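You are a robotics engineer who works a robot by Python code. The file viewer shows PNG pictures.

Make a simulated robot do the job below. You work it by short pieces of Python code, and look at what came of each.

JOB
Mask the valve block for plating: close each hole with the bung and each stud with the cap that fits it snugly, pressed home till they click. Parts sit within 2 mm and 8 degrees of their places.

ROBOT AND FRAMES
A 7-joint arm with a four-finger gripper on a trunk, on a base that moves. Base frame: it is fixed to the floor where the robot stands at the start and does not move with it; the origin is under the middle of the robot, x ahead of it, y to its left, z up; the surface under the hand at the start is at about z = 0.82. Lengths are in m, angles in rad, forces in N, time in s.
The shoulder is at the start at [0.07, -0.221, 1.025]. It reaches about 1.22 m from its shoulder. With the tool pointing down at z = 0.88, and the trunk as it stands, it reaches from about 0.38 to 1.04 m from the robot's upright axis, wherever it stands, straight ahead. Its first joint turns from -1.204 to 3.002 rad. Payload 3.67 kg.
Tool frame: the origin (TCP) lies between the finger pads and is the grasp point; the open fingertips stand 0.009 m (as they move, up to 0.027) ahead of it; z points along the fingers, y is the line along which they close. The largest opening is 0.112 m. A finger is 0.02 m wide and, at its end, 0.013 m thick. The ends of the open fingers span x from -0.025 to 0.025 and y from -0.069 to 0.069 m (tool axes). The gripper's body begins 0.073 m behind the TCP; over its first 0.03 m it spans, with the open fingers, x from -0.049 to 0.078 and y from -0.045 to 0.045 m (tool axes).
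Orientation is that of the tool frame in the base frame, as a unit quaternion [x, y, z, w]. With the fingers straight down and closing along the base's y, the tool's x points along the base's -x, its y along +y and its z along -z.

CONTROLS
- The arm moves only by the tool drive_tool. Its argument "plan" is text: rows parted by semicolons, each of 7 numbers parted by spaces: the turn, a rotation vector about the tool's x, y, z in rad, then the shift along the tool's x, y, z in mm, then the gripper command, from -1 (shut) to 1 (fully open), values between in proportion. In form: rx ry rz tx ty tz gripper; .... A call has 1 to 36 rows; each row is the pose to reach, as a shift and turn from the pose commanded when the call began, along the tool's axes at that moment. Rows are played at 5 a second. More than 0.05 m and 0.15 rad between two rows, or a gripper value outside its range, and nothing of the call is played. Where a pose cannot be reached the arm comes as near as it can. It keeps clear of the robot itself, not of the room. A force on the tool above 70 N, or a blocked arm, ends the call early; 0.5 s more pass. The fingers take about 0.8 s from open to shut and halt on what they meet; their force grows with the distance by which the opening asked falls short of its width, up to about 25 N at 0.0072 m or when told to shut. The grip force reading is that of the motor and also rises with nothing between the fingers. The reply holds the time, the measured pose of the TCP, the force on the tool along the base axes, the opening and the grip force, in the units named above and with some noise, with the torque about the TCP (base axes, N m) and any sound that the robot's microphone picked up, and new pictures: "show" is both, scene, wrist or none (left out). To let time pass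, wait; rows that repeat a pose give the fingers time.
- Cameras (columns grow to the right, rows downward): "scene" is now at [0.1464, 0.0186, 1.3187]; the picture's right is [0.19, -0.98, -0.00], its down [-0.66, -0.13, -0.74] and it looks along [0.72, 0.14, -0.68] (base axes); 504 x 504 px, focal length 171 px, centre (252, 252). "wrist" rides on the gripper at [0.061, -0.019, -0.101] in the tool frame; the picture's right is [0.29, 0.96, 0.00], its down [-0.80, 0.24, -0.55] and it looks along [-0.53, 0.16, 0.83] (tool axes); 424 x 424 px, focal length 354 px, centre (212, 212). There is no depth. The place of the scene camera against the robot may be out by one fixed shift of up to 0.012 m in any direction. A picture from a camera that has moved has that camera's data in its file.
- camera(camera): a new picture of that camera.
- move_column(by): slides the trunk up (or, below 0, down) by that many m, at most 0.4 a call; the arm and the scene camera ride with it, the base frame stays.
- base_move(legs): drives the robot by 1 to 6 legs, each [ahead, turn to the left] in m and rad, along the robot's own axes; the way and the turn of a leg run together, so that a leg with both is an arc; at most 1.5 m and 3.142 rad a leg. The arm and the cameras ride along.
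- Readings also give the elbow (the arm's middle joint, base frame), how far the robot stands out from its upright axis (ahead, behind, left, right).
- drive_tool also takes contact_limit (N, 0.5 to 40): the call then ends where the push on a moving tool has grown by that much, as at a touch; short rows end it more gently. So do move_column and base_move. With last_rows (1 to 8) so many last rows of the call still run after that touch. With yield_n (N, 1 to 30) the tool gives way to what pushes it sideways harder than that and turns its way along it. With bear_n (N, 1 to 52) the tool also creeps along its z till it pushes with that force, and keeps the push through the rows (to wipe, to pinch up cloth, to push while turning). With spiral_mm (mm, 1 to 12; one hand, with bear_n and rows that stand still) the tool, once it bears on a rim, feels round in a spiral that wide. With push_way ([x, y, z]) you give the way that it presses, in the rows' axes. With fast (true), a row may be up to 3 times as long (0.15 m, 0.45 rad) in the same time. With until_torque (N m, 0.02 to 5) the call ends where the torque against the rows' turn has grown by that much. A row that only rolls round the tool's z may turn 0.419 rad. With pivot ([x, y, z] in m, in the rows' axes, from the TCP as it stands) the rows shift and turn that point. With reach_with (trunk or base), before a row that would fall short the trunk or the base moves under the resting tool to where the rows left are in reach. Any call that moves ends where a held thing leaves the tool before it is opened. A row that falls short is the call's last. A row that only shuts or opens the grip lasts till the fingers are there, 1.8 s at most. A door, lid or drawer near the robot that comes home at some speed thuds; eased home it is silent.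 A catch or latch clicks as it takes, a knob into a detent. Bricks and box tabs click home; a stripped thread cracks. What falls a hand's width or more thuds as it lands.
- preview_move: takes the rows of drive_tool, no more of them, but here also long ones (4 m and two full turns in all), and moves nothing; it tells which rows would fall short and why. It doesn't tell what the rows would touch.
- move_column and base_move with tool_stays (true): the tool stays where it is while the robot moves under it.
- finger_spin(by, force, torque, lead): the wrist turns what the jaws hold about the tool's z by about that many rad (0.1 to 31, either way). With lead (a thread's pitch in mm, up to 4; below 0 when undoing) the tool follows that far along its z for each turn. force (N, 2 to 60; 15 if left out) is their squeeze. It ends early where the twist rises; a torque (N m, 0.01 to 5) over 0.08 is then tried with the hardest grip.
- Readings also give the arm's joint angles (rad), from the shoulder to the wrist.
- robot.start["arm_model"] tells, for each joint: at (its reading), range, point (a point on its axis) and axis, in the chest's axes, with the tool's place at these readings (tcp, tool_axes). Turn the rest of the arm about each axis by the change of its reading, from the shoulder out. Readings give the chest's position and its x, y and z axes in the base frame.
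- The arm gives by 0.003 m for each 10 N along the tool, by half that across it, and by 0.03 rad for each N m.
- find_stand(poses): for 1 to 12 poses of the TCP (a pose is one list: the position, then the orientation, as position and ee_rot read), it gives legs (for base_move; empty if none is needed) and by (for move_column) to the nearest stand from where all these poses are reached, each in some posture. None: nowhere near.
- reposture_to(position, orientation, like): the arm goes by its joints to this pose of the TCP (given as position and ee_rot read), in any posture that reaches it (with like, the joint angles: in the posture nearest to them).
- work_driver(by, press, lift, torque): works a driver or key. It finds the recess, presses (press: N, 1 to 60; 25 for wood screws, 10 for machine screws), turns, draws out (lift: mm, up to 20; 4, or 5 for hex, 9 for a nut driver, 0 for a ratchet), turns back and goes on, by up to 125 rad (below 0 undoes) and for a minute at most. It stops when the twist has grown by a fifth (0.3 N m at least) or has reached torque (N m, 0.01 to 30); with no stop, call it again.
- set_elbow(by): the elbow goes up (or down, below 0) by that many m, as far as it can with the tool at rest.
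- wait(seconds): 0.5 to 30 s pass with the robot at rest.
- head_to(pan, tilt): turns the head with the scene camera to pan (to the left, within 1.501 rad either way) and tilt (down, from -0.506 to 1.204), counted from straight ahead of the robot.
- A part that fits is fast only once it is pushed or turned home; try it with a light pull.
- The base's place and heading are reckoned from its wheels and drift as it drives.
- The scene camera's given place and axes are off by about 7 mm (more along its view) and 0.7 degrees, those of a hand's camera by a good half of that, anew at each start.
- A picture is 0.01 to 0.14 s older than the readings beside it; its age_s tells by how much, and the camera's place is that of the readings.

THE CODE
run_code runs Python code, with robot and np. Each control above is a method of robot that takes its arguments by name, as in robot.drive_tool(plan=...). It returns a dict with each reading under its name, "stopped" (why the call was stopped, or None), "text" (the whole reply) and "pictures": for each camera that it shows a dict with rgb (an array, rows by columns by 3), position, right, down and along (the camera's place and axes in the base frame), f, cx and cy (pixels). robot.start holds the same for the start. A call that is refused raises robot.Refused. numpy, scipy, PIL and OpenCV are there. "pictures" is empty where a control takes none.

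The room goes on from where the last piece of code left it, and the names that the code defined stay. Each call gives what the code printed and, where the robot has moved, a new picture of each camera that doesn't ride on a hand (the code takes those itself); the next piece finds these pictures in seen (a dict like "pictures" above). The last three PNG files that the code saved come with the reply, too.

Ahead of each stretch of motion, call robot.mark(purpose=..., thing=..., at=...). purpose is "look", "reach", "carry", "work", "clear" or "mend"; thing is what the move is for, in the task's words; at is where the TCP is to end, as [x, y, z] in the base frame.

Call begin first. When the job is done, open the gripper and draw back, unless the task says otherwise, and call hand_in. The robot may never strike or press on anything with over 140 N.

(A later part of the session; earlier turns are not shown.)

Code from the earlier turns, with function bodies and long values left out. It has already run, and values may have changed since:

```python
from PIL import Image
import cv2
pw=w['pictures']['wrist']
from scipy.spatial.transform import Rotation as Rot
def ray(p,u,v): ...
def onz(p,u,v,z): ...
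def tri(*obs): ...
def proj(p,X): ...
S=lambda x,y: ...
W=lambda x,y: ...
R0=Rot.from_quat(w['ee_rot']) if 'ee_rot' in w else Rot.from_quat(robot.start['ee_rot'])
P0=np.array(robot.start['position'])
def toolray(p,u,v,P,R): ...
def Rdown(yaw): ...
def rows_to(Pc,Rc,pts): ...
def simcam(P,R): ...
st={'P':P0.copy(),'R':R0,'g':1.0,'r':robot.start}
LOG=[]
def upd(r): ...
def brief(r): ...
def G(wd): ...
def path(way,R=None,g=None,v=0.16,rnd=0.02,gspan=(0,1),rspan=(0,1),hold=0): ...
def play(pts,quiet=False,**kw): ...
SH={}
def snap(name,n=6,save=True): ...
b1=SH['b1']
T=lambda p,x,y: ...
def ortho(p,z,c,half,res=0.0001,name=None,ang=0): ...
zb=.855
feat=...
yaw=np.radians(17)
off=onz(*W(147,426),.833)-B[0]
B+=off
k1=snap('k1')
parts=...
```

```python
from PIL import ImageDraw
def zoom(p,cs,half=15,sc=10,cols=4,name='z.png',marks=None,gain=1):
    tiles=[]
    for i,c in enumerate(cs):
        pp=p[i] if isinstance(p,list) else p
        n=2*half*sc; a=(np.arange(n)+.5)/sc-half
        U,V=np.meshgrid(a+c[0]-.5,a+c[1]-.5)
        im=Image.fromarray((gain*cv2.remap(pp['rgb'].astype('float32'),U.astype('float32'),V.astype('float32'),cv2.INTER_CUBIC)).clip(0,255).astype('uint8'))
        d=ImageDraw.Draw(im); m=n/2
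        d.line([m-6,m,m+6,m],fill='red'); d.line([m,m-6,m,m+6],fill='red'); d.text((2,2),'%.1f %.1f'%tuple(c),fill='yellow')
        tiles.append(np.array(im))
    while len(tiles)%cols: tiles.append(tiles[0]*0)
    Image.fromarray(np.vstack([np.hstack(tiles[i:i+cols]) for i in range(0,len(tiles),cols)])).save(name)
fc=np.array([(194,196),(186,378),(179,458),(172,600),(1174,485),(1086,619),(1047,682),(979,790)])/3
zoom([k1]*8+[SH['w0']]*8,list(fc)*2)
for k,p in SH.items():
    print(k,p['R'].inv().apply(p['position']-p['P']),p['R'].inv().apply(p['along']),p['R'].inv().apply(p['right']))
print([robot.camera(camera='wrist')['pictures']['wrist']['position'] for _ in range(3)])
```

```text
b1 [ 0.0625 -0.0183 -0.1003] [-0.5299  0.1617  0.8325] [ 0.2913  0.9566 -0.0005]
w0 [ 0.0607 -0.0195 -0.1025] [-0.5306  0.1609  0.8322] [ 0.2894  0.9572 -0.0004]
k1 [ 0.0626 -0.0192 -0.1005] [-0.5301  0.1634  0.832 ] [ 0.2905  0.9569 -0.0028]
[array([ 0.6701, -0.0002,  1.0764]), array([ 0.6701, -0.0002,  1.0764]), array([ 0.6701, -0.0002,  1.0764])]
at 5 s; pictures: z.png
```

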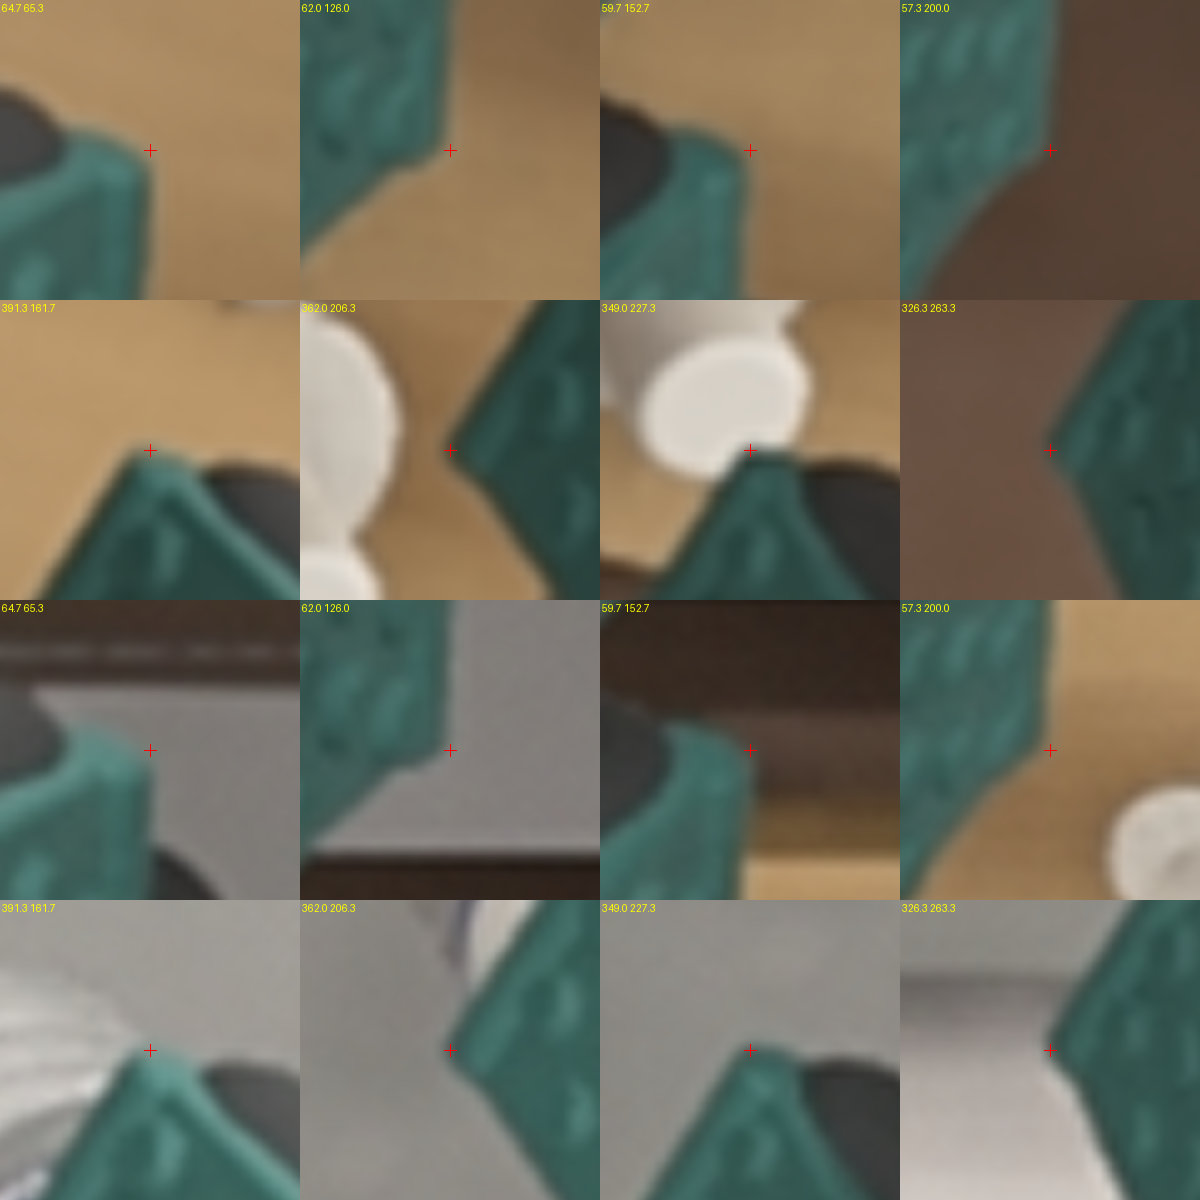

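```python
from scipy.optimize import least_squares
def Rcam(p): return Rot.from_matrix(np.array([p['right'],p['down'],p['along']]).T)
Rct=Rot.concatenate([p['R'].inv()*Rcam(p) for p in SH.values()]).mean()
for p in SH.values(): print((Rct.inv()*p['R'].inv()*Rcam(p)).as_rotvec())
cam_t=np.array([.0613,-.019,-.101])
def toolpose(p):
    R=Rcam(p)*Rct.inv(); return p['position']-R.apply(cam_t),R
for p in SH.values():
    P,R=toolpose(p); print(P,np.degrees((R*Rdown(0).inv()).as_rotvec()))
def fix(p,c):
    R=Rcam(p); Rn=(R*Rot.from_rotvec(c[3:6])).as_matrix()
    q=dict(p); q['position']=p['position']+(R*Rct.inv()).apply(c[:3]); q['right'],q['down'],q['along']=Rn.T; return q
Mt=Rct.as_matrix(); ptool=dict(position=cam_t,right=Mt[:,0],down=Mt[:,1],along=Mt[:,2],f=354.5,cx=212,cy=212)
fc=np.array([(64.8,66.0),(61.5,126.3),(59.8,153),(57.1,200.5),(389.8,161.5),(361.2,206.2),(348,227),(325.3,262.6)])
OBS={'h12':[('b1',1032.5/3,463/3),('w0',108,82)],'cnl':[('b1',1241/3,123),('w0',127,58.5)],'cfl':[('b1',331,767/3),('w0',136.5,135.5)],'s6':[('b1',282,698/3),('w0',94.2,123.5)],
'screw':[('b1',497/3,273),('w0',77.5,173.5),('k1',1216/3,424/3)],'cfr':[('b1',90,593/3),('k1',1205/3,74/3)],'white':[('w0',68.5,220),('k1',1038.5/3,223)]}
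def bundle(show=True):
    keys=list(OBS); X0=np.array([tri(*[(SH[n],u,v) for n,u,v in OBS[k]])[0] for k in keys])
    def res(x):
        c=x[:6]; a,b,hw,tz=x[6:10]; X=x[10:].reshape(-1,3)
        Fm=np.array([[xx,s*hw,tz] for s in(-1,1) for xx in(a,b,-b,-a)])
        r=[((proj(fix(ptool,c),Fm)-fc)/.5).ravel(),c[:3]/.004,c[3:]/.007,[(a-.0247)/.0005,(b-.0052)/.0005,(hw-.0563)/.0004,(tz-.009)/.0005]]
        for k,Xk in zip(keys,X):
            for n,u,v in OBS[k]: r.append((proj(fix(SH[n],c),Xk)-[u,v])/.4)
        return np.concatenate(r)
    so=least_squares(res,np.r_[np.zeros(6),.0247,.0052,.056,.009,X0.ravel()],x_scale=.001)
    sd=np.sqrt(np.diag(np.linalg.inv(so.jac.T@so.jac)))
    if show:
        print(so.x[:10],sd[:10],'rms',np.sqrt(np.mean(so.fun**2))); print(so.fun.round(1))
        for k,X in zip(keys,so.x[10:].reshape(-1,3)): print(k,X)
    return so.x[:6],dict(zip(keys,so.x[10:].reshape(-1,3)))
cal,PT=bundle()
```

```text
[ 0.0004 -0.0001 -0.0012]
[-0.     -0.0012  0.0004]
[-0.0004  0.0013  0.0008]
[0.5581 0.1351 0.9253] [-0.0492  0.0024 16.6047]
[0.4616 0.3047 1.1788] [-0.0427 -0.0151 -0.1736]
[0.7227 0.036  0.9752] [ 0.0894  0.2492 17.0278]
[-0.0017 -0.001  -0.0045 -0.0007 -0.0029  0.0026  0.025   0.0051  0.0562
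  0.0091] [0.0004 0.0003 0.0009 0.001  0.0017 0.0008 0.0002 0.0001 0.0004 0.0005] rms 0.8524862050218878
[ 1.5 -1.   0.1 -0.6 -0.1  0.1 -0.8 -2.1 -0.4  0.6 -0.4  1.4 -0.1  0.9
 -0.1  1.3 -0.4 -0.3 -1.1 -0.1 -0.4  0.4  0.6 -0.2 -0.2  0.1 -0.1  0.3
  0.1 -0.7 -0.   0.  -0.  -0.1 -0.4  0.7  0.5 -1.5  0.6 -0.9 -0.7  2.1
  0.2  1.6  0.7 -1.1 -0.6 -1.1  1.   1.8 -1.  -1.8  0.1  0.5  0.  -0.2]
h12 [0.5337 0.1987 0.8609]
cnl [0.5027 0.2157 0.8603]
cfl [0.5881 0.2414 0.8611]
s6 [0.5814 0.1927 0.8795]
screw [0.6762 0.1698 0.8409]
cfr [0.6315 0.0989 0.8606]
white [0.7437 0.1692 0.8638]
at 5 s; pictures: none, as the robot has not moved
```

```python
def upd(r):
    st['r']=r; p=robot.camera(camera='wrist')['pictures']['wrist']; st['P'],st['R']=toolpose(p); LOG.append((r,st['P'],st['R']))
def pose(): print('P',st['P'],'rot deg',np.degrees((st['R']*Rdown(0).inv()).as_rotvec()))
st['P'],st['R']=toolpose(k1)
k1c=fix(k1,cal); b1c=fix(b1,cal)
TOP={k:onz(*T(k1c,*v[1]),.8638) for k,v in parts.items()}
zb=.8607
feat={'h12':onz(*T(b1c,1032.5,463.5),zb),'h18':onz(*T(b1c,762.5,383.5),zb),'slot':onz(*T(b1c,502,543),zb),'s6':onz(*T(b1c,846,698),.8795),'s12':onz(*T(b1c,441,319),.8795)}
print(TOP,feat)
Rw=Rdown(yaw); ex=np.array([np.cos(yaw),np.sin(yaw),0]); ey=np.array([-np.sin(yaw),np.cos(yaw),0]); ez=np.array([0,0,1.])
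def over(X,z,dx=.015): 
    P=np.array(X)+ex*dx; P[2]=z; return P
robot.mark(purpose='reach',thing='green oblong bung',at=over(TOP['green'],.871).tolist())
tg=over(TOP['green'],.903)
play(path([tg],Rw,G(.042),v=0.15)); pose(); print(tg)
g1=snap('g1')
```

```text
{'white': array([0.7438, 0.1692, 0.8638]), 'red': array([0.7609, 0.1119, 0.8638]), 'green': array([0.778 , 0.055 , 0.8638]), 'purple': array([ 0.7953, -0.0022,  0.8638]), 'yellow': array([0.7133, 0.1094, 0.8638]), 'pink': array([0.7486, 0.022 , 0.8638]), 'orange': array([ 0.7542, -0.0219,  0.8638])} {'h12': array([0.5337, 0.1989, 0.8607]), 'h18': array([0.5479, 0.1511, 0.8607]), 'slot': array([0.5979, 0.1296, 0.8607]), 's6': array([0.5816, 0.1928, 0.8795]), 's12': array([0.5609, 0.1012, 0.8795])}
time: 6.5 | position: [0.7927, 0.0595, 0.9025] | ee_rot: [-0.148, 0.989, 0.0, 0.004] | wrist_force: [0.1, 1.1, -0.9] | torque: [-0.02, -0.01, 0.01] | width: 0.0416 | grasp_force: 0.1 | joints allow a turn about the tool's z of: [5.76, -0.698]
P [0.7924 0.0606 0.9032] rot deg [ 0.0686 -0.2883 16.8741]
[0.7923 0.0593 0.903 ]
at 6 s; pictures: scene, g1.png
```

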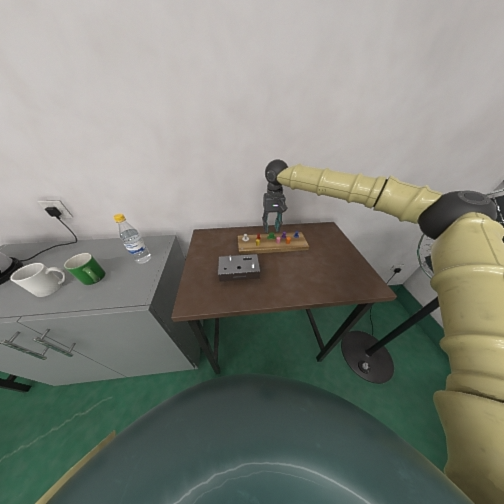

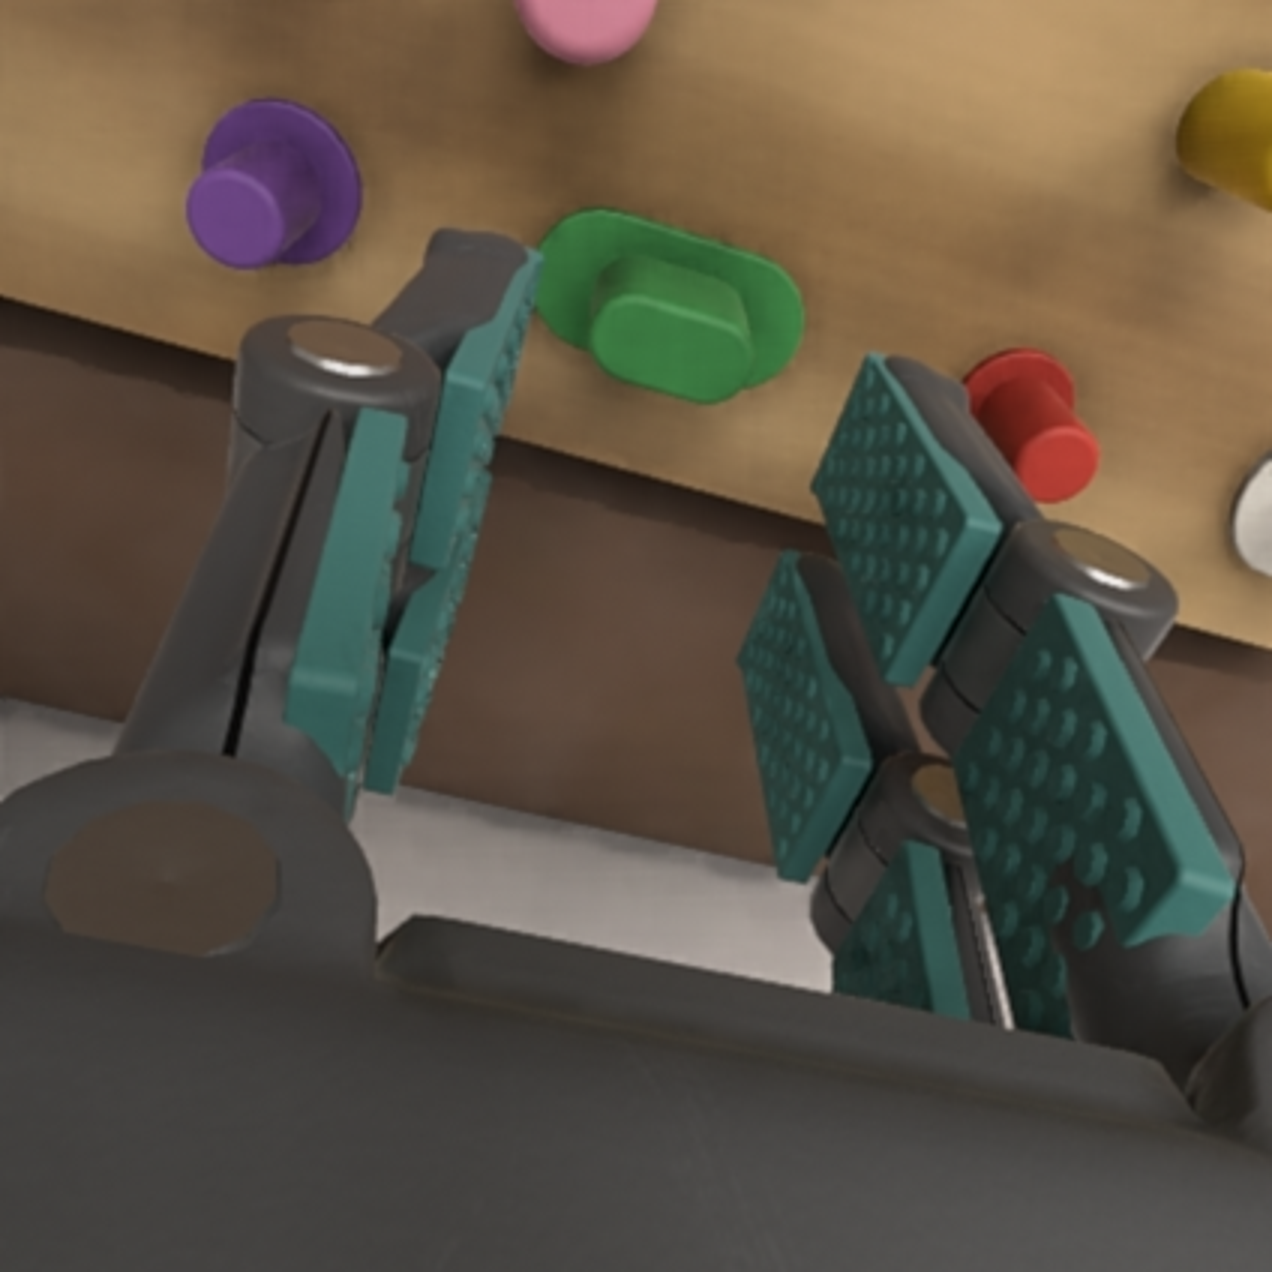

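```python
OBS['ptop']=[('k1',320/3,479/3),('g1',236/3,218/3)]
OBS['rtop']=[('k1',817/3,610/3),('g1',1056/3,464/3)]
OBS['gtop']=[('k1',579/3,547/3),('g1',671/3,349/3)]
OBS['gfl']=[('k1',581/3,505.5/3),('g1',668/3,299/3)]
OBS['pfl']=[('k1',342/3,441/3),('g1',280/3,184/3)]
cal,PT=bundle()
pt=fix(ptool,cal)
for x,y in[(868,354),(811,488),(783,550),(736,660)]:
    o,d=ray(pt,x/3,y/3); print(o+d*(.021-o[1])/d[1])
o,d=ray(pt,543/3,255/3); print(o+d*(.025-o[0])/d[0])
g1c=fix(g1,cal)
Image.fromarray(np.hstack([ortho(g1c,z,PT['gtop'],.03,.0001,None,yaw) for z in(.8638,.842)])).save('o.png')
```

```text
[-0.0015 -0.001  -0.0046 -0.0015 -0.0032  0.0028  0.025   0.0051  0.0563
  0.0091] [0.0004 0.0002 0.0009 0.001  0.0012 0.0008 0.0002 0.0001 0.0004 0.0005] rms 0.793482949245901
[ 1.4 -0.9  0.1 -0.5 -0.1  0.2 -0.7 -2.  -0.4  0.5 -0.4  1.3 -0.   0.8
 -0.   1.2 -0.4 -0.3 -1.2 -0.2 -0.5  0.4  0.7 -0.2 -0.1  0.1 -0.2  0.4
  0.1 -1.  -0.   0.2 -0.  -0.4 -0.5  0.8  0.5 -1.7  0.5 -0.8 -0.6  1.9
  0.1  1.7  0.8 -1.2 -0.6 -1.1  1.1  2.  -1.1 -1.9  0.   0.3  0.  -0.2
 -0.4  0.1  0.2 -0.1  1.   1.6 -0.6 -1.  -0.  -0.   0.   0.   0.4  0.2
 -0.2 -0.1 -0.9  0.2  0.6 -0.1]
h12 [0.5337 0.1987 0.8611]
cnl [0.5027 0.2157 0.8605]
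cfl [0.5882 0.2414 0.8613]
s6 [0.5814 0.1927 0.8796]
screw [0.6762 0.1697 0.8411]
cfr [0.6315 0.0989 0.8607]
white [0.7438 0.1691 0.8641]
ptop [ 0.7976 -0.0024  0.86  ]
rtop [0.7625 0.1142 0.8608]
gtop [0.7808 0.0564 0.8582]
gfl [0.7793 0.0553 0.8401]
pfl [ 0.7975 -0.0024  0.8388]
[0.025 0.021 0.026]
[0.0057 0.021  0.0258]
[-0.0047  0.021   0.0264]
[-0.0245  0.021   0.0263]
[ 0.025  -0.0213  0.0263]
at 6 s; pictures: o.png
```

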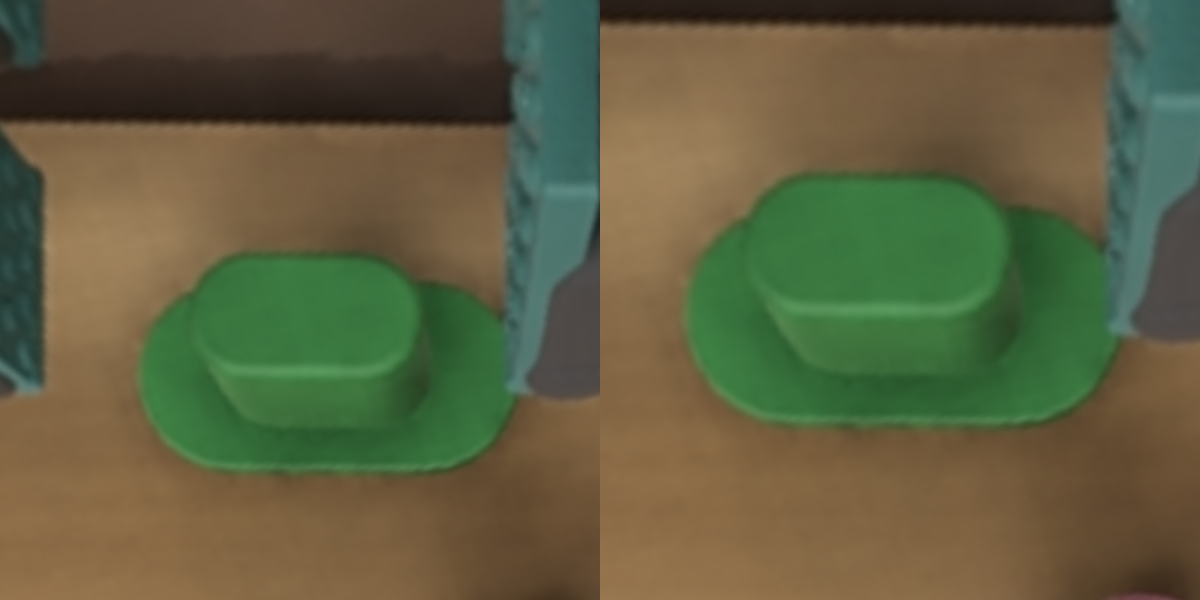

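```python
gt=onz(*T(g1c,671,349),.862); gf=onz(*T(g1c,668,299),.841); print(gt,gf)
tg=over((gt+gf)/2,.870)
play(path([tg],Rw,G(.036),v=0.05),contact_limit=6); pose(); print(tg)
if st['r']['stopped'] is None:
    play([(st['P'],st['R'],-1)]); pose()
g2=snap('g2')
```

```text
[0.7798 0.0556 0.862 ] [0.7791 0.0552 0.841 ]
time: 8.3 | position: [0.7939, 0.0588, 0.8704] | ee_rot: [-0.149, 0.989, 0.0, -0.003] | wrist_force: [-0.4, 0.8, 1.2] | torque: [-0.02, -0.03, 0.02] | width: 0.0355 | grasp_force: 0.1 | joints allow a turn about the tool's z of: [5.76, -0.698]
P [0.7951 0.0588 0.8706] rot deg [-0.1225  0.1888 16.9514]
[0.7938 0.0598 0.87  ]
time: 9.1 | position: [0.794, 0.0586, 0.8706] | ee_rot: [-0.149, 0.989, 0.0, -0.003] | wrist_force: [0.5, -0.9, 1.1] | mean force: [0.4, -0.63, 0.7] | torque: [-0.03, 0.03, -0.05] | width: 0.0242 | grasp_force: 24.8 | joints allow a turn about the tool's z of: [5.76, -0.698]
P [0.7953 0.0588 0.8707] rot deg [-0.1745  0.2107 16.9548]
at 9 s; pictures: scene, g2.png
```

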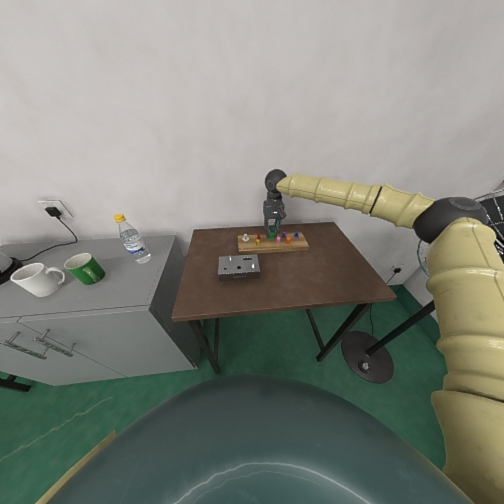

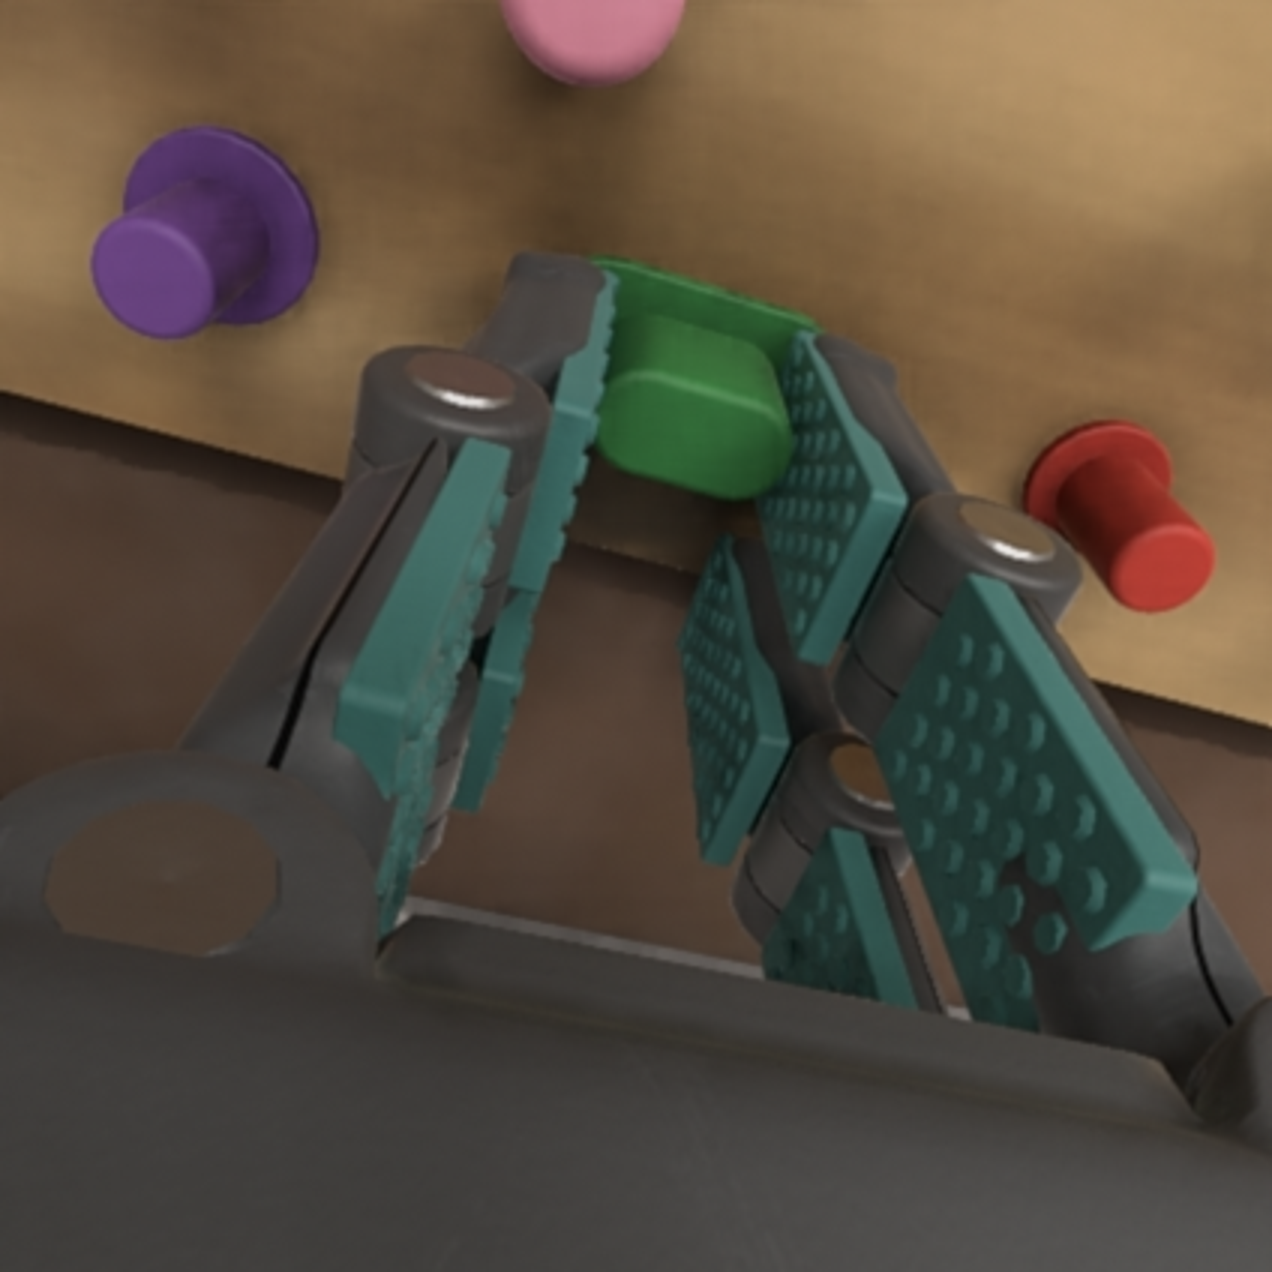

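```python
OBS['ptop'].append(('g2',153/3,278/3)); OBS['rtop'].append(('g2',1163/3,566/3)); OBS['gtop'].append(('g2',692/3,433/3)); OBS['pfl'].append(('g2',219/3,226/3))
cal,PT=bundle()
for k,z in(('ptop',.86),('rtop',.86),('gtop',.86),('pfl',.839)):
    print(k,[onz(fix(SH[n],cal),u,v,z)[:2] for n,u,v in OBS[k]])
Image.fromarray(np.vstack([ortho(fix(SH[n],cal),.86,PT['gtop'],.08,.000125,None,yaw)[440:840] for n in('k1','g1','g2')])).save('o.png')
for r,P,R in LOG[-3:]: print(r['chest position'],r['robot x, y, heading'],r['chest axes'])
```

```text
[-0.0009 -0.0004 -0.0051 -0.0024 -0.0086  0.0017  0.0252  0.0051  0.0565
  0.0091] [0.0004 0.0002 0.0009 0.0009 0.0011 0.0008 0.0002 0.0001 0.0004 0.0005] rms 1.4666787560154622
[ 1.  -0.7  0.1 -0.5  0.1  0.1 -0.2 -2.3 -0.3  0.3 -0.4  1.4 -0.1  0.9
 -0.1  1.4 -0.2 -0.1 -1.3 -0.3 -1.2  0.2  1.  -0.1  0.4  0.1 -0.2  0.6
  0.1 -1.3 -0.   0.1 -0.  -0.3 -0.7  1.2  0.8 -2.6  0.2 -0.3 -0.3  0.8
 -1.6  1.6  3.  -1.4  0.  -1.3  1.1  2.  -1.1 -1.9  0.   0.   0.  -0.
 -0.1  2.9 -4.7 -0.1  3.8 -1.3  1.5  1.6 -1.9 -0.7  0.8 -0.3 -0.3 -0.6
 -4.2  1.5  3.6 -0.9  1.4  0.6 -0.9 -0.3 -0.8  1.5 -3.6 -1.6  3.4  0.6]
h12 [0.5335 0.1973 0.8633]
cnl [0.5028 0.2143 0.8623]
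cfl [0.5877 0.2399 0.8631]
s6 [0.5807 0.1914 0.8818]
screw [0.6765 0.1687 0.842 ]
cfr [0.6318 0.0985 0.861 ]
white [0.7435 0.1671 0.8662]
ptop [ 0.7963 -0.0025  0.8646]
rtop [0.7625 0.1136 0.8615]
gtop [0.7817 0.0561 0.8571]
gfl [0.7789 0.0547 0.842 ]
pfl [ 0.7964 -0.0029  0.8429]
ptop [array([ 0.7981, -0.0029]), array([ 0.7977, -0.0027]), array([ 0.7989, -0.0039])]
rtop [array([0.763 , 0.1136]), array([0.7627, 0.1149]), array([0.7629, 0.1147])]
gtop [array([0.7804, 0.0556]), array([0.7803, 0.056 ]), array([0.7812, 0.055 ])]
pfl [array([ 0.7978, -0.0029]), array([ 0.7976, -0.0028]), array([ 0.7981, -0.0041])]
[0.0001, -0.0005, 1.0263] [-0.0002, 0.0003, -0.001] [[1.0, 0.0, -0.0002], [0.0, 1.0, 0.0001], [0.0002, -0.0001, 1.0]]
[0.0002, -0.0005, 1.0263] [-0.0002, 0.0003, -0.001] [[1.0, 0.0, -0.0003], [0.0, 1.0, 0.0002], [0.0003, -0.0002, 1.0]]
[0.0001, -0.0006, 1.0263] [-0.0002, 0.0003, -0.001] [[1.0, -0.0001, -0.0002], [0.0001, 1.0, 0.0003], [0.0002, -0.0003, 1.0]]
at 9 s; pictures: o.png
```

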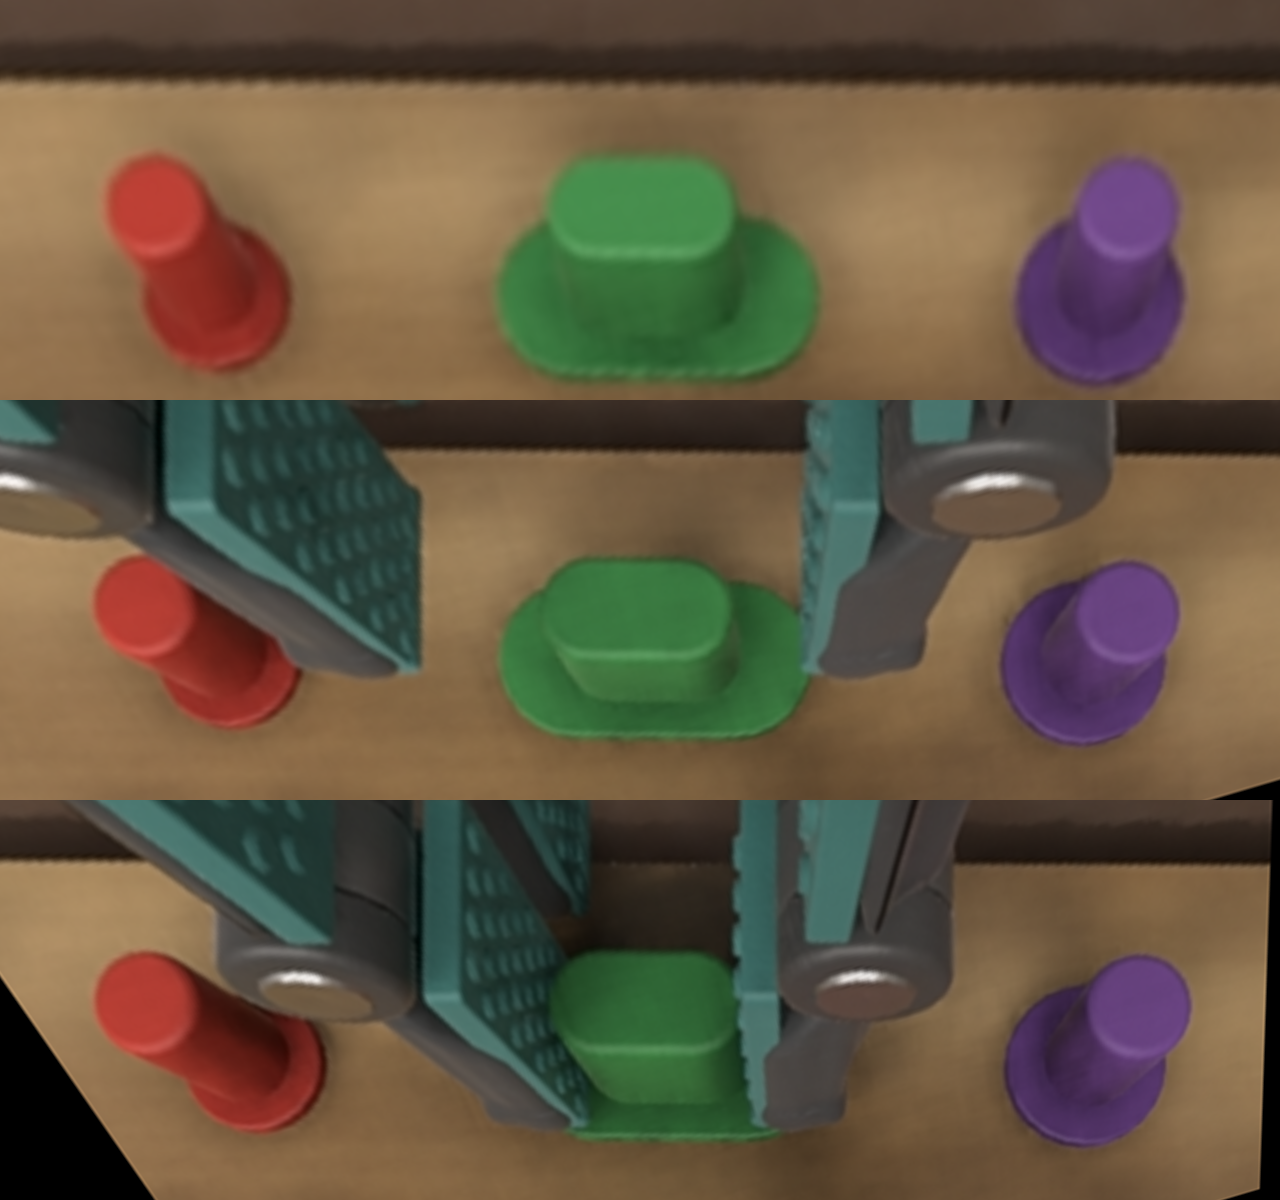

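```python
for k in('ptop','rtop','gtop','pfl'): OBS[k].pop()
cal,PT=bundle(False); pt=fix(ptool,cal)
# keep track of the commanded pose from here on
Cp,Cr=P0.copy(),R0
for (Pm,Rm),(Pt,Rt) in [((P0,R0),([.558,.135,.925],Rdown(np.radians(16.7)))),((b1['P'],b1['R']),([.725,.035,.975],Rw)),(toolpose(k1),(over(TOP['green'],.903),Rw)),(toolpose(g1),(tg,Rw))]:
    Cp=Cp+Cr.apply(Rm.inv().apply(np.array(Pt)-Pm)); Cr=Cr*Rm.inv()*Rt
st['P'],st['R']=Cp,Cr; pose()
def play(pts,quiet=False,**kw):
    r=robot.drive_tool(plan=rows_to(st['P'],st['R'],pts),**kw); st['r']=r; st['g']=pts[-1][2]
    st['P'],st['R']=np.array(pts[-1][0]),pts[-1][1]
    Pm,Rm=toolpose(robot.camera(camera='wrist')['pictures']['wrist']); st['Pm'],st['Rm']=Pm,Rm
    LOG.append((r,Pm,Rm))
    if not quiet:
        brief(r); print('   cmd',st['P'],'read-cmd',((r['position']-st['P'])*1000).round(1),'cam-cmd',((Pm-st['P'])*1000).round(1),'rot',np.degrees((Rm*Rdown(0).inv()).as_rotvec()).round(2),'stopped',r['stopped'])
    return r
def ontool(u,v,z):
    o,d=ray(pt,u,v); return o+d*(z-o[2])/d[2]
held=ontool(692/3,433/3,.0105); print('held',held)
a=over(feat['slot'],.925)+ex*.02
robot.mark(purpose='carry',thing='green oblong bung',at=over(feat['slot'],.895).tolist())
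P=st['P'].copy()
play(path([P+ez*.062,a],Rw,v=0.15,rnd=.03,rspan=(.2,1)))
g3=snap('g3')
```

```text
P [0.795  0.0582 0.8689] rot deg [-0.1583  0.039  17.2459]
held [0.0146 0.0003 0.0105]
time: 11.9 | position: [0.6325, 0.141, 0.9266] | ee_rot: [-0.149, 0.989, 0.0, 0.0] | wrist_force: [0.5, 0.1, -0.3] | torque: [0.05, -0.02, -0.03] | width: 0.0242 | grasp_force: 24.9 | joints allow a turn about the tool's z of: [5.585, -1.047]
   cmd [0.6314 0.1399 0.925 ] read-cmd [1.1 1.1 1.6] cam-cmd [ 0.3  2.3 -0.5] rot [ 0.01 -0.05 16.93] stopped None
at 12 s; pictures: scene, g3.png
```

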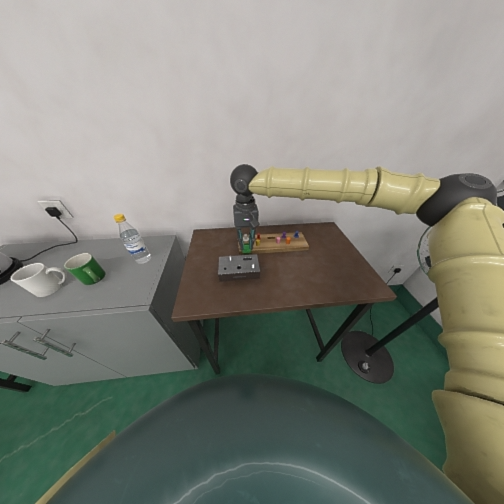

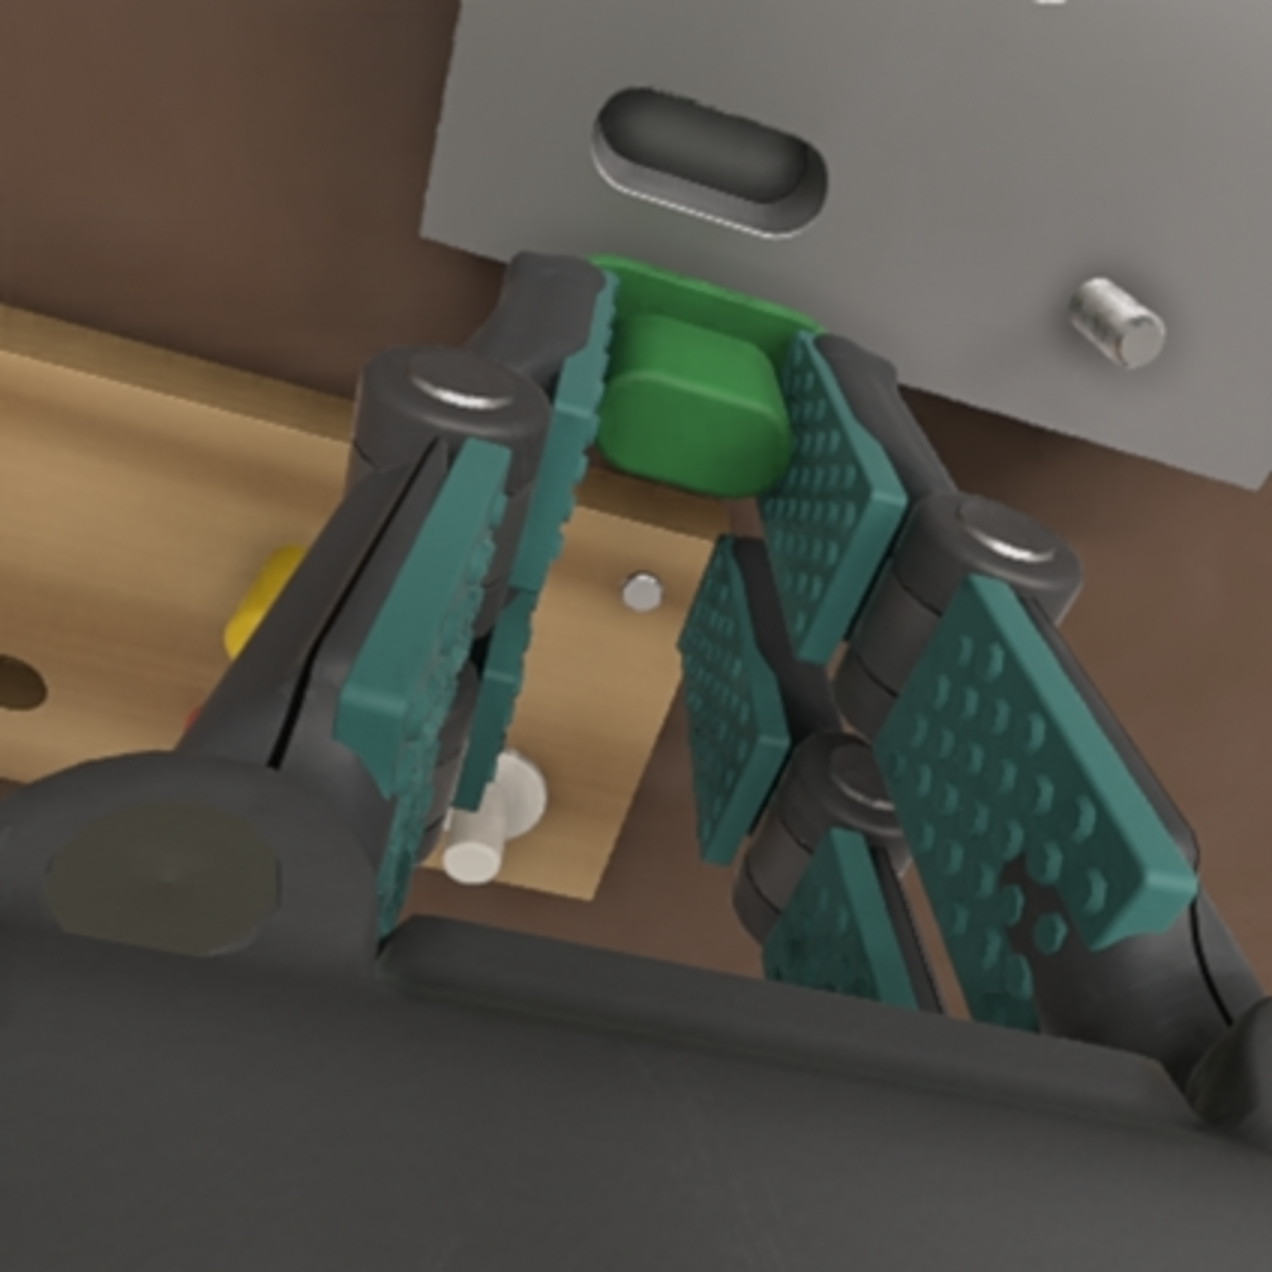

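```python
def tortho(p,z,c,half=.025,res=.0001,rad=None):
    n=int(round(2*half/res)); a=(np.arange(n)+.5-n/2)*res; U,V=np.meshgrid(a,a)
    X=np.stack([c[0]+V,c[1]-U,np.full_like(U,z)],-1); uv=proj(pt,X).astype('float32')-.5
    im=Image.fromarray(cv2.remap(p['rgb'].astype('float32'),uv[...,0],uv[...,1],cv2.INTER_CUBIC).clip(0,255).astype('uint8'))
    d=ImageDraw.Draw(im); m=n/2; d.line([m-8,m,m+8,m],fill='red'); d.line([m,m-8,m,m+8],fill='red')
    if rad is not None:
        a,b=(rad,rad) if np.isscalar(rad) else rad
        d.rounded_rectangle([m-a/res,m-b/res,m+a/res,m+b/res],radius=b/res,outline='cyan')
    return np.array(im)
sl=ontool(710/3,163/3,.065); print(sl)
Image.fromarray(np.hstack([tortho(g3,.065,sl,rad=(.019,.008)),tortho(g3,.0105,held,rad=(.0125,.0065)),tortho(g3,.031,held,rad=(.0225,.0115))])).save('o.png')
print(np.linalg.norm(ontool(419/3,236/3,.065)-ontool(1258/3,491/3,.065)),np.linalg.norm(PT['cfl']-PT['cfr']))
g3c=fix(g3,cal); print(onz(*T(g3c,710,163),.861),feat['slot'])
def scene(c,half=30,name='s.png',n=8):
    ims=[robot.camera(camera='scene')['pictures']['scene'] for _ in range(n)]; p=dict(ims[-1]); p['rgb']=np.mean([i['rgb'].astype(float) for i in ims],0)
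    zoom(p,[proj(p,c)],half,int(450/half),1,name,gain=1.3); return p
scene([.6,.14,.88]);
```

```text
[ 0.0348 -0.0011  0.065 ]
0.14987243716149093 0.1489651837119803
[0.5986 0.1308 0.861 ] [0.5979 0.1296 0.8607]
at 12 s; pictures: o.png, s.png
```

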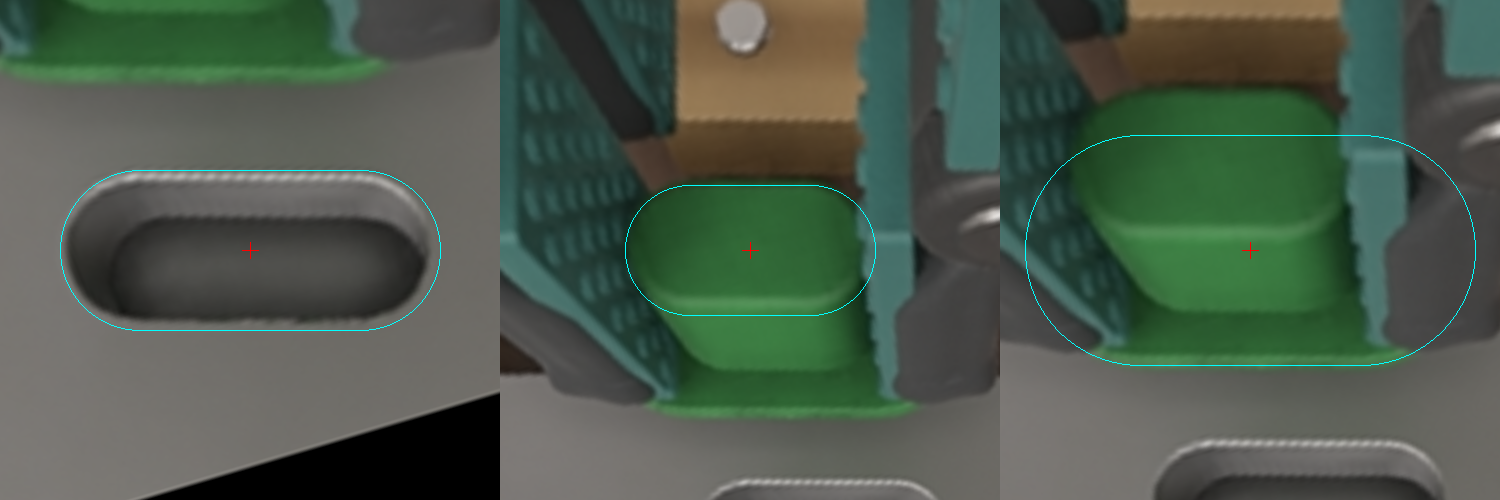

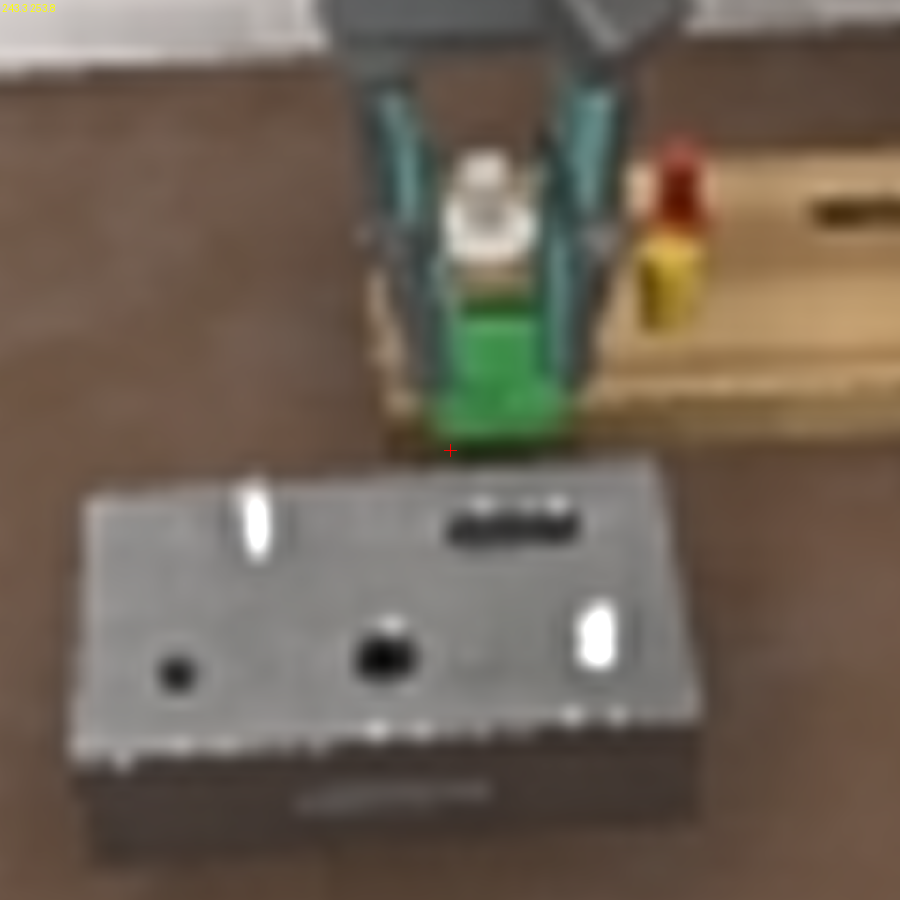

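```python
def insert(d,dz,Z,lim=6):
    off=np.array(st['r']['position'])-st['P']; st['off']=off
    A=st['P']+st['R'].apply([d[0],d[1],0]); z0=st['r']['position'][2]
    r=play(path([A-ez*dz,A-ez*Z],v=0.035,rnd=.004),contact_limit=lim)
    print('descended',round((z0-r['position'][2])*1000,1))
    if r['stopped']: st['P'][2]=r['position'][2]-off[2]
    return r
r=insert([.0201,-.001],.009,.034)
g4=snap('g4')
```

```text
time: 14.4 | position: [0.614, 0.1333, 0.904] | ee_rot: [-0.148, 0.989, 0.001, 0.002] | wrist_force: [3.2, 2.1, 0.4] | torque: [0.04, -0.1, 0.01] | width: 0.0242 | grasp_force: 25.5 | joints allow a turn about the tool's z of: [5.585, -1.047] | stopped in row 9: the force on the tool changed by as much as was asked; the commanded pose now lies on the row's line, as far along as the tool got
   cmd [0.6125 0.133  0.891 ] read-cmd [ 1.5  0.3 13. ] cam-cmd [ 1.1  1.5 12.2] rot [-0.12 -0.31 16.81] stopped stopped in row 9: the force on the tool changed by as much as was asked; the commanded pose now lies on the row's line, as far along as the tool got
descended 22.6
at 14 s; pictures: scene, g4.png
```

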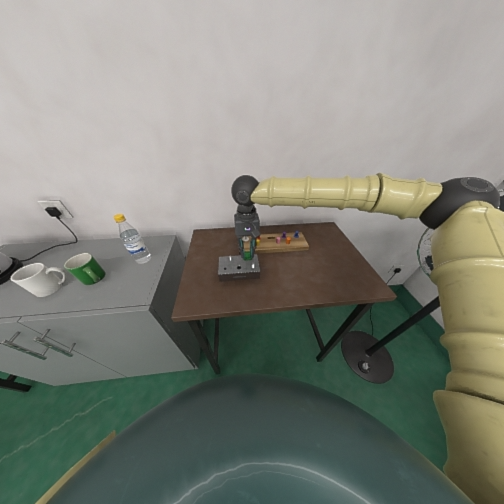

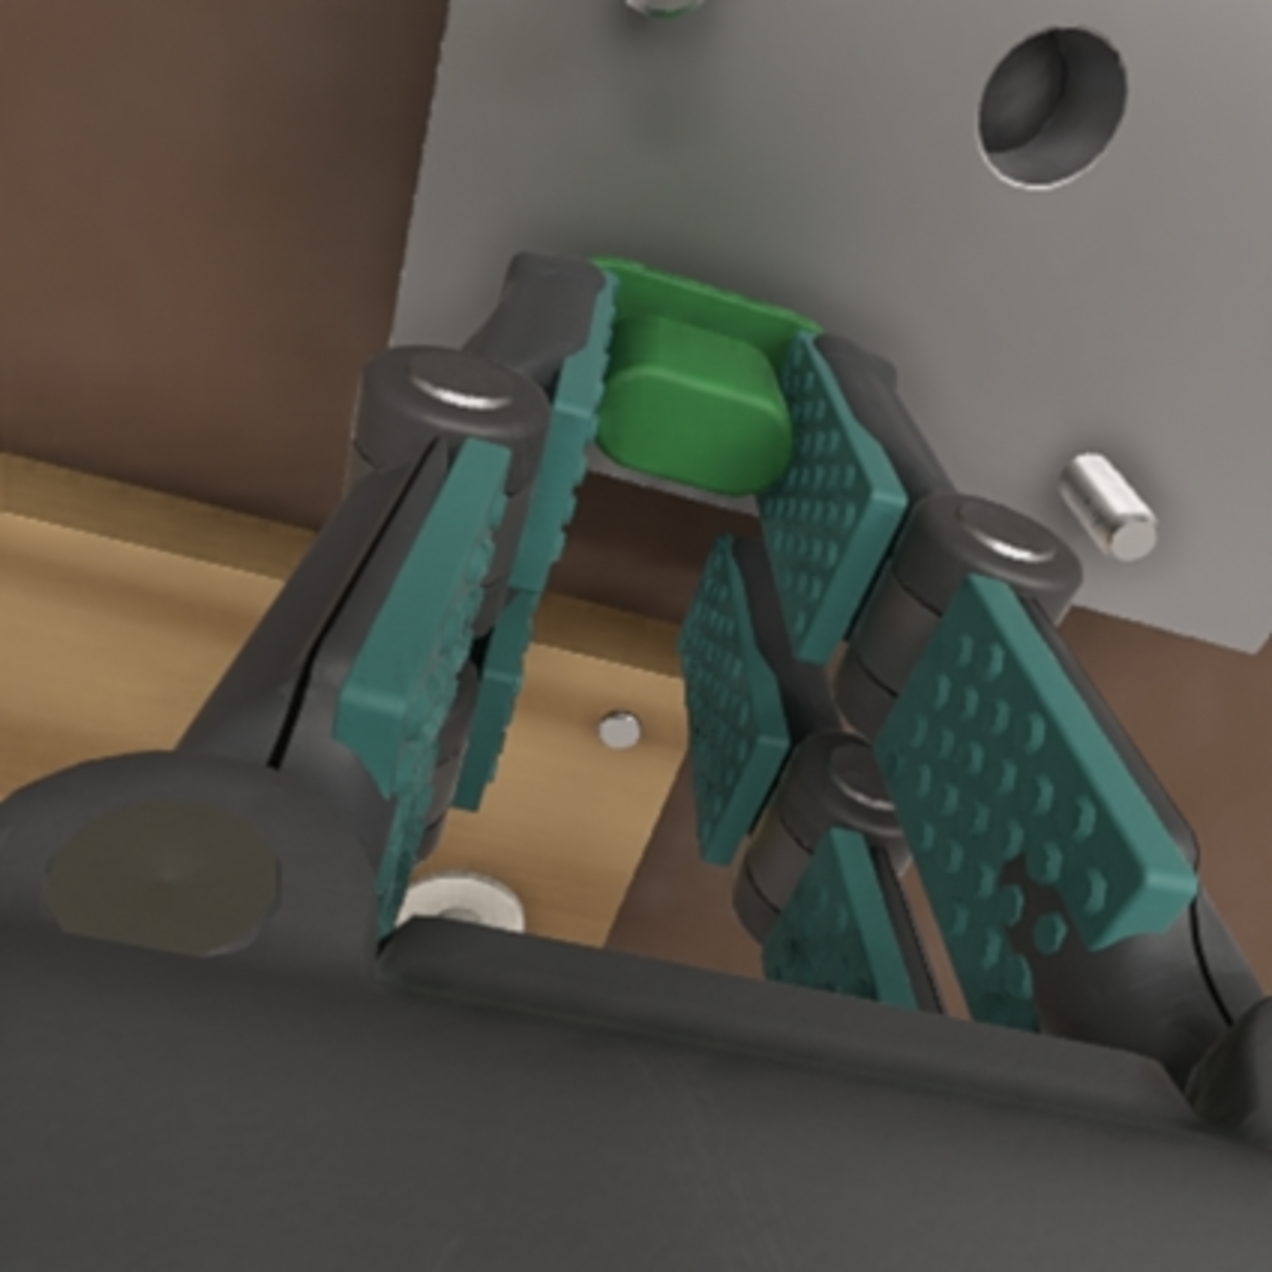

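```python
def press(N=20,n=6,side=True,**kw):
    f=np.array(st['r'].get('mean force',st['r']['wrist_force'])); d=np.r_[f[:2]*.00015,0]*side
    z0=st['r']['position'][2]
    r=play([(st['P']+d,st['R'],st['g'])]*n,bear_n=N,**kw)
    print('sank',round((z0-r['position'][2])*1000,1))
    fz=r.get('mean force',r['wrist_force'])[2]
    st['P'][2]=r['position'][2]-st['off'][2]-.0003*r['wrist_force'][2]
    return r
robot.mark(purpose='work',thing='green oblong bung into the slot',at=[.614,.133,.894])
r=press(20)
g5=snap('g5')
```

```text
time: 15.9 | position: [0.6127, 0.1335, 0.8928] | ee_rot: [-0.148, 0.989, 0.0, 0.0] | wrist_force: [3.4, 0.9, 16.8] | mean force: [1.75, 0.62, 8.71] | torque: [-0.08, 0.17, -0.01] | width: 0.0242 | grasp_force: 25.0 | joints allow a turn about the tool's z of: [5.585, -1.047] | heard: snap
   cmd [0.613  0.1334 0.9024] read-cmd [-0.3  0.1 -9.6] cam-cmd [  0.2   0.4 -10.7] rot [-0.09 -0.14 16.89] stopped None
sank 11.2
at 16 s; pictures: scene, g5.png
```

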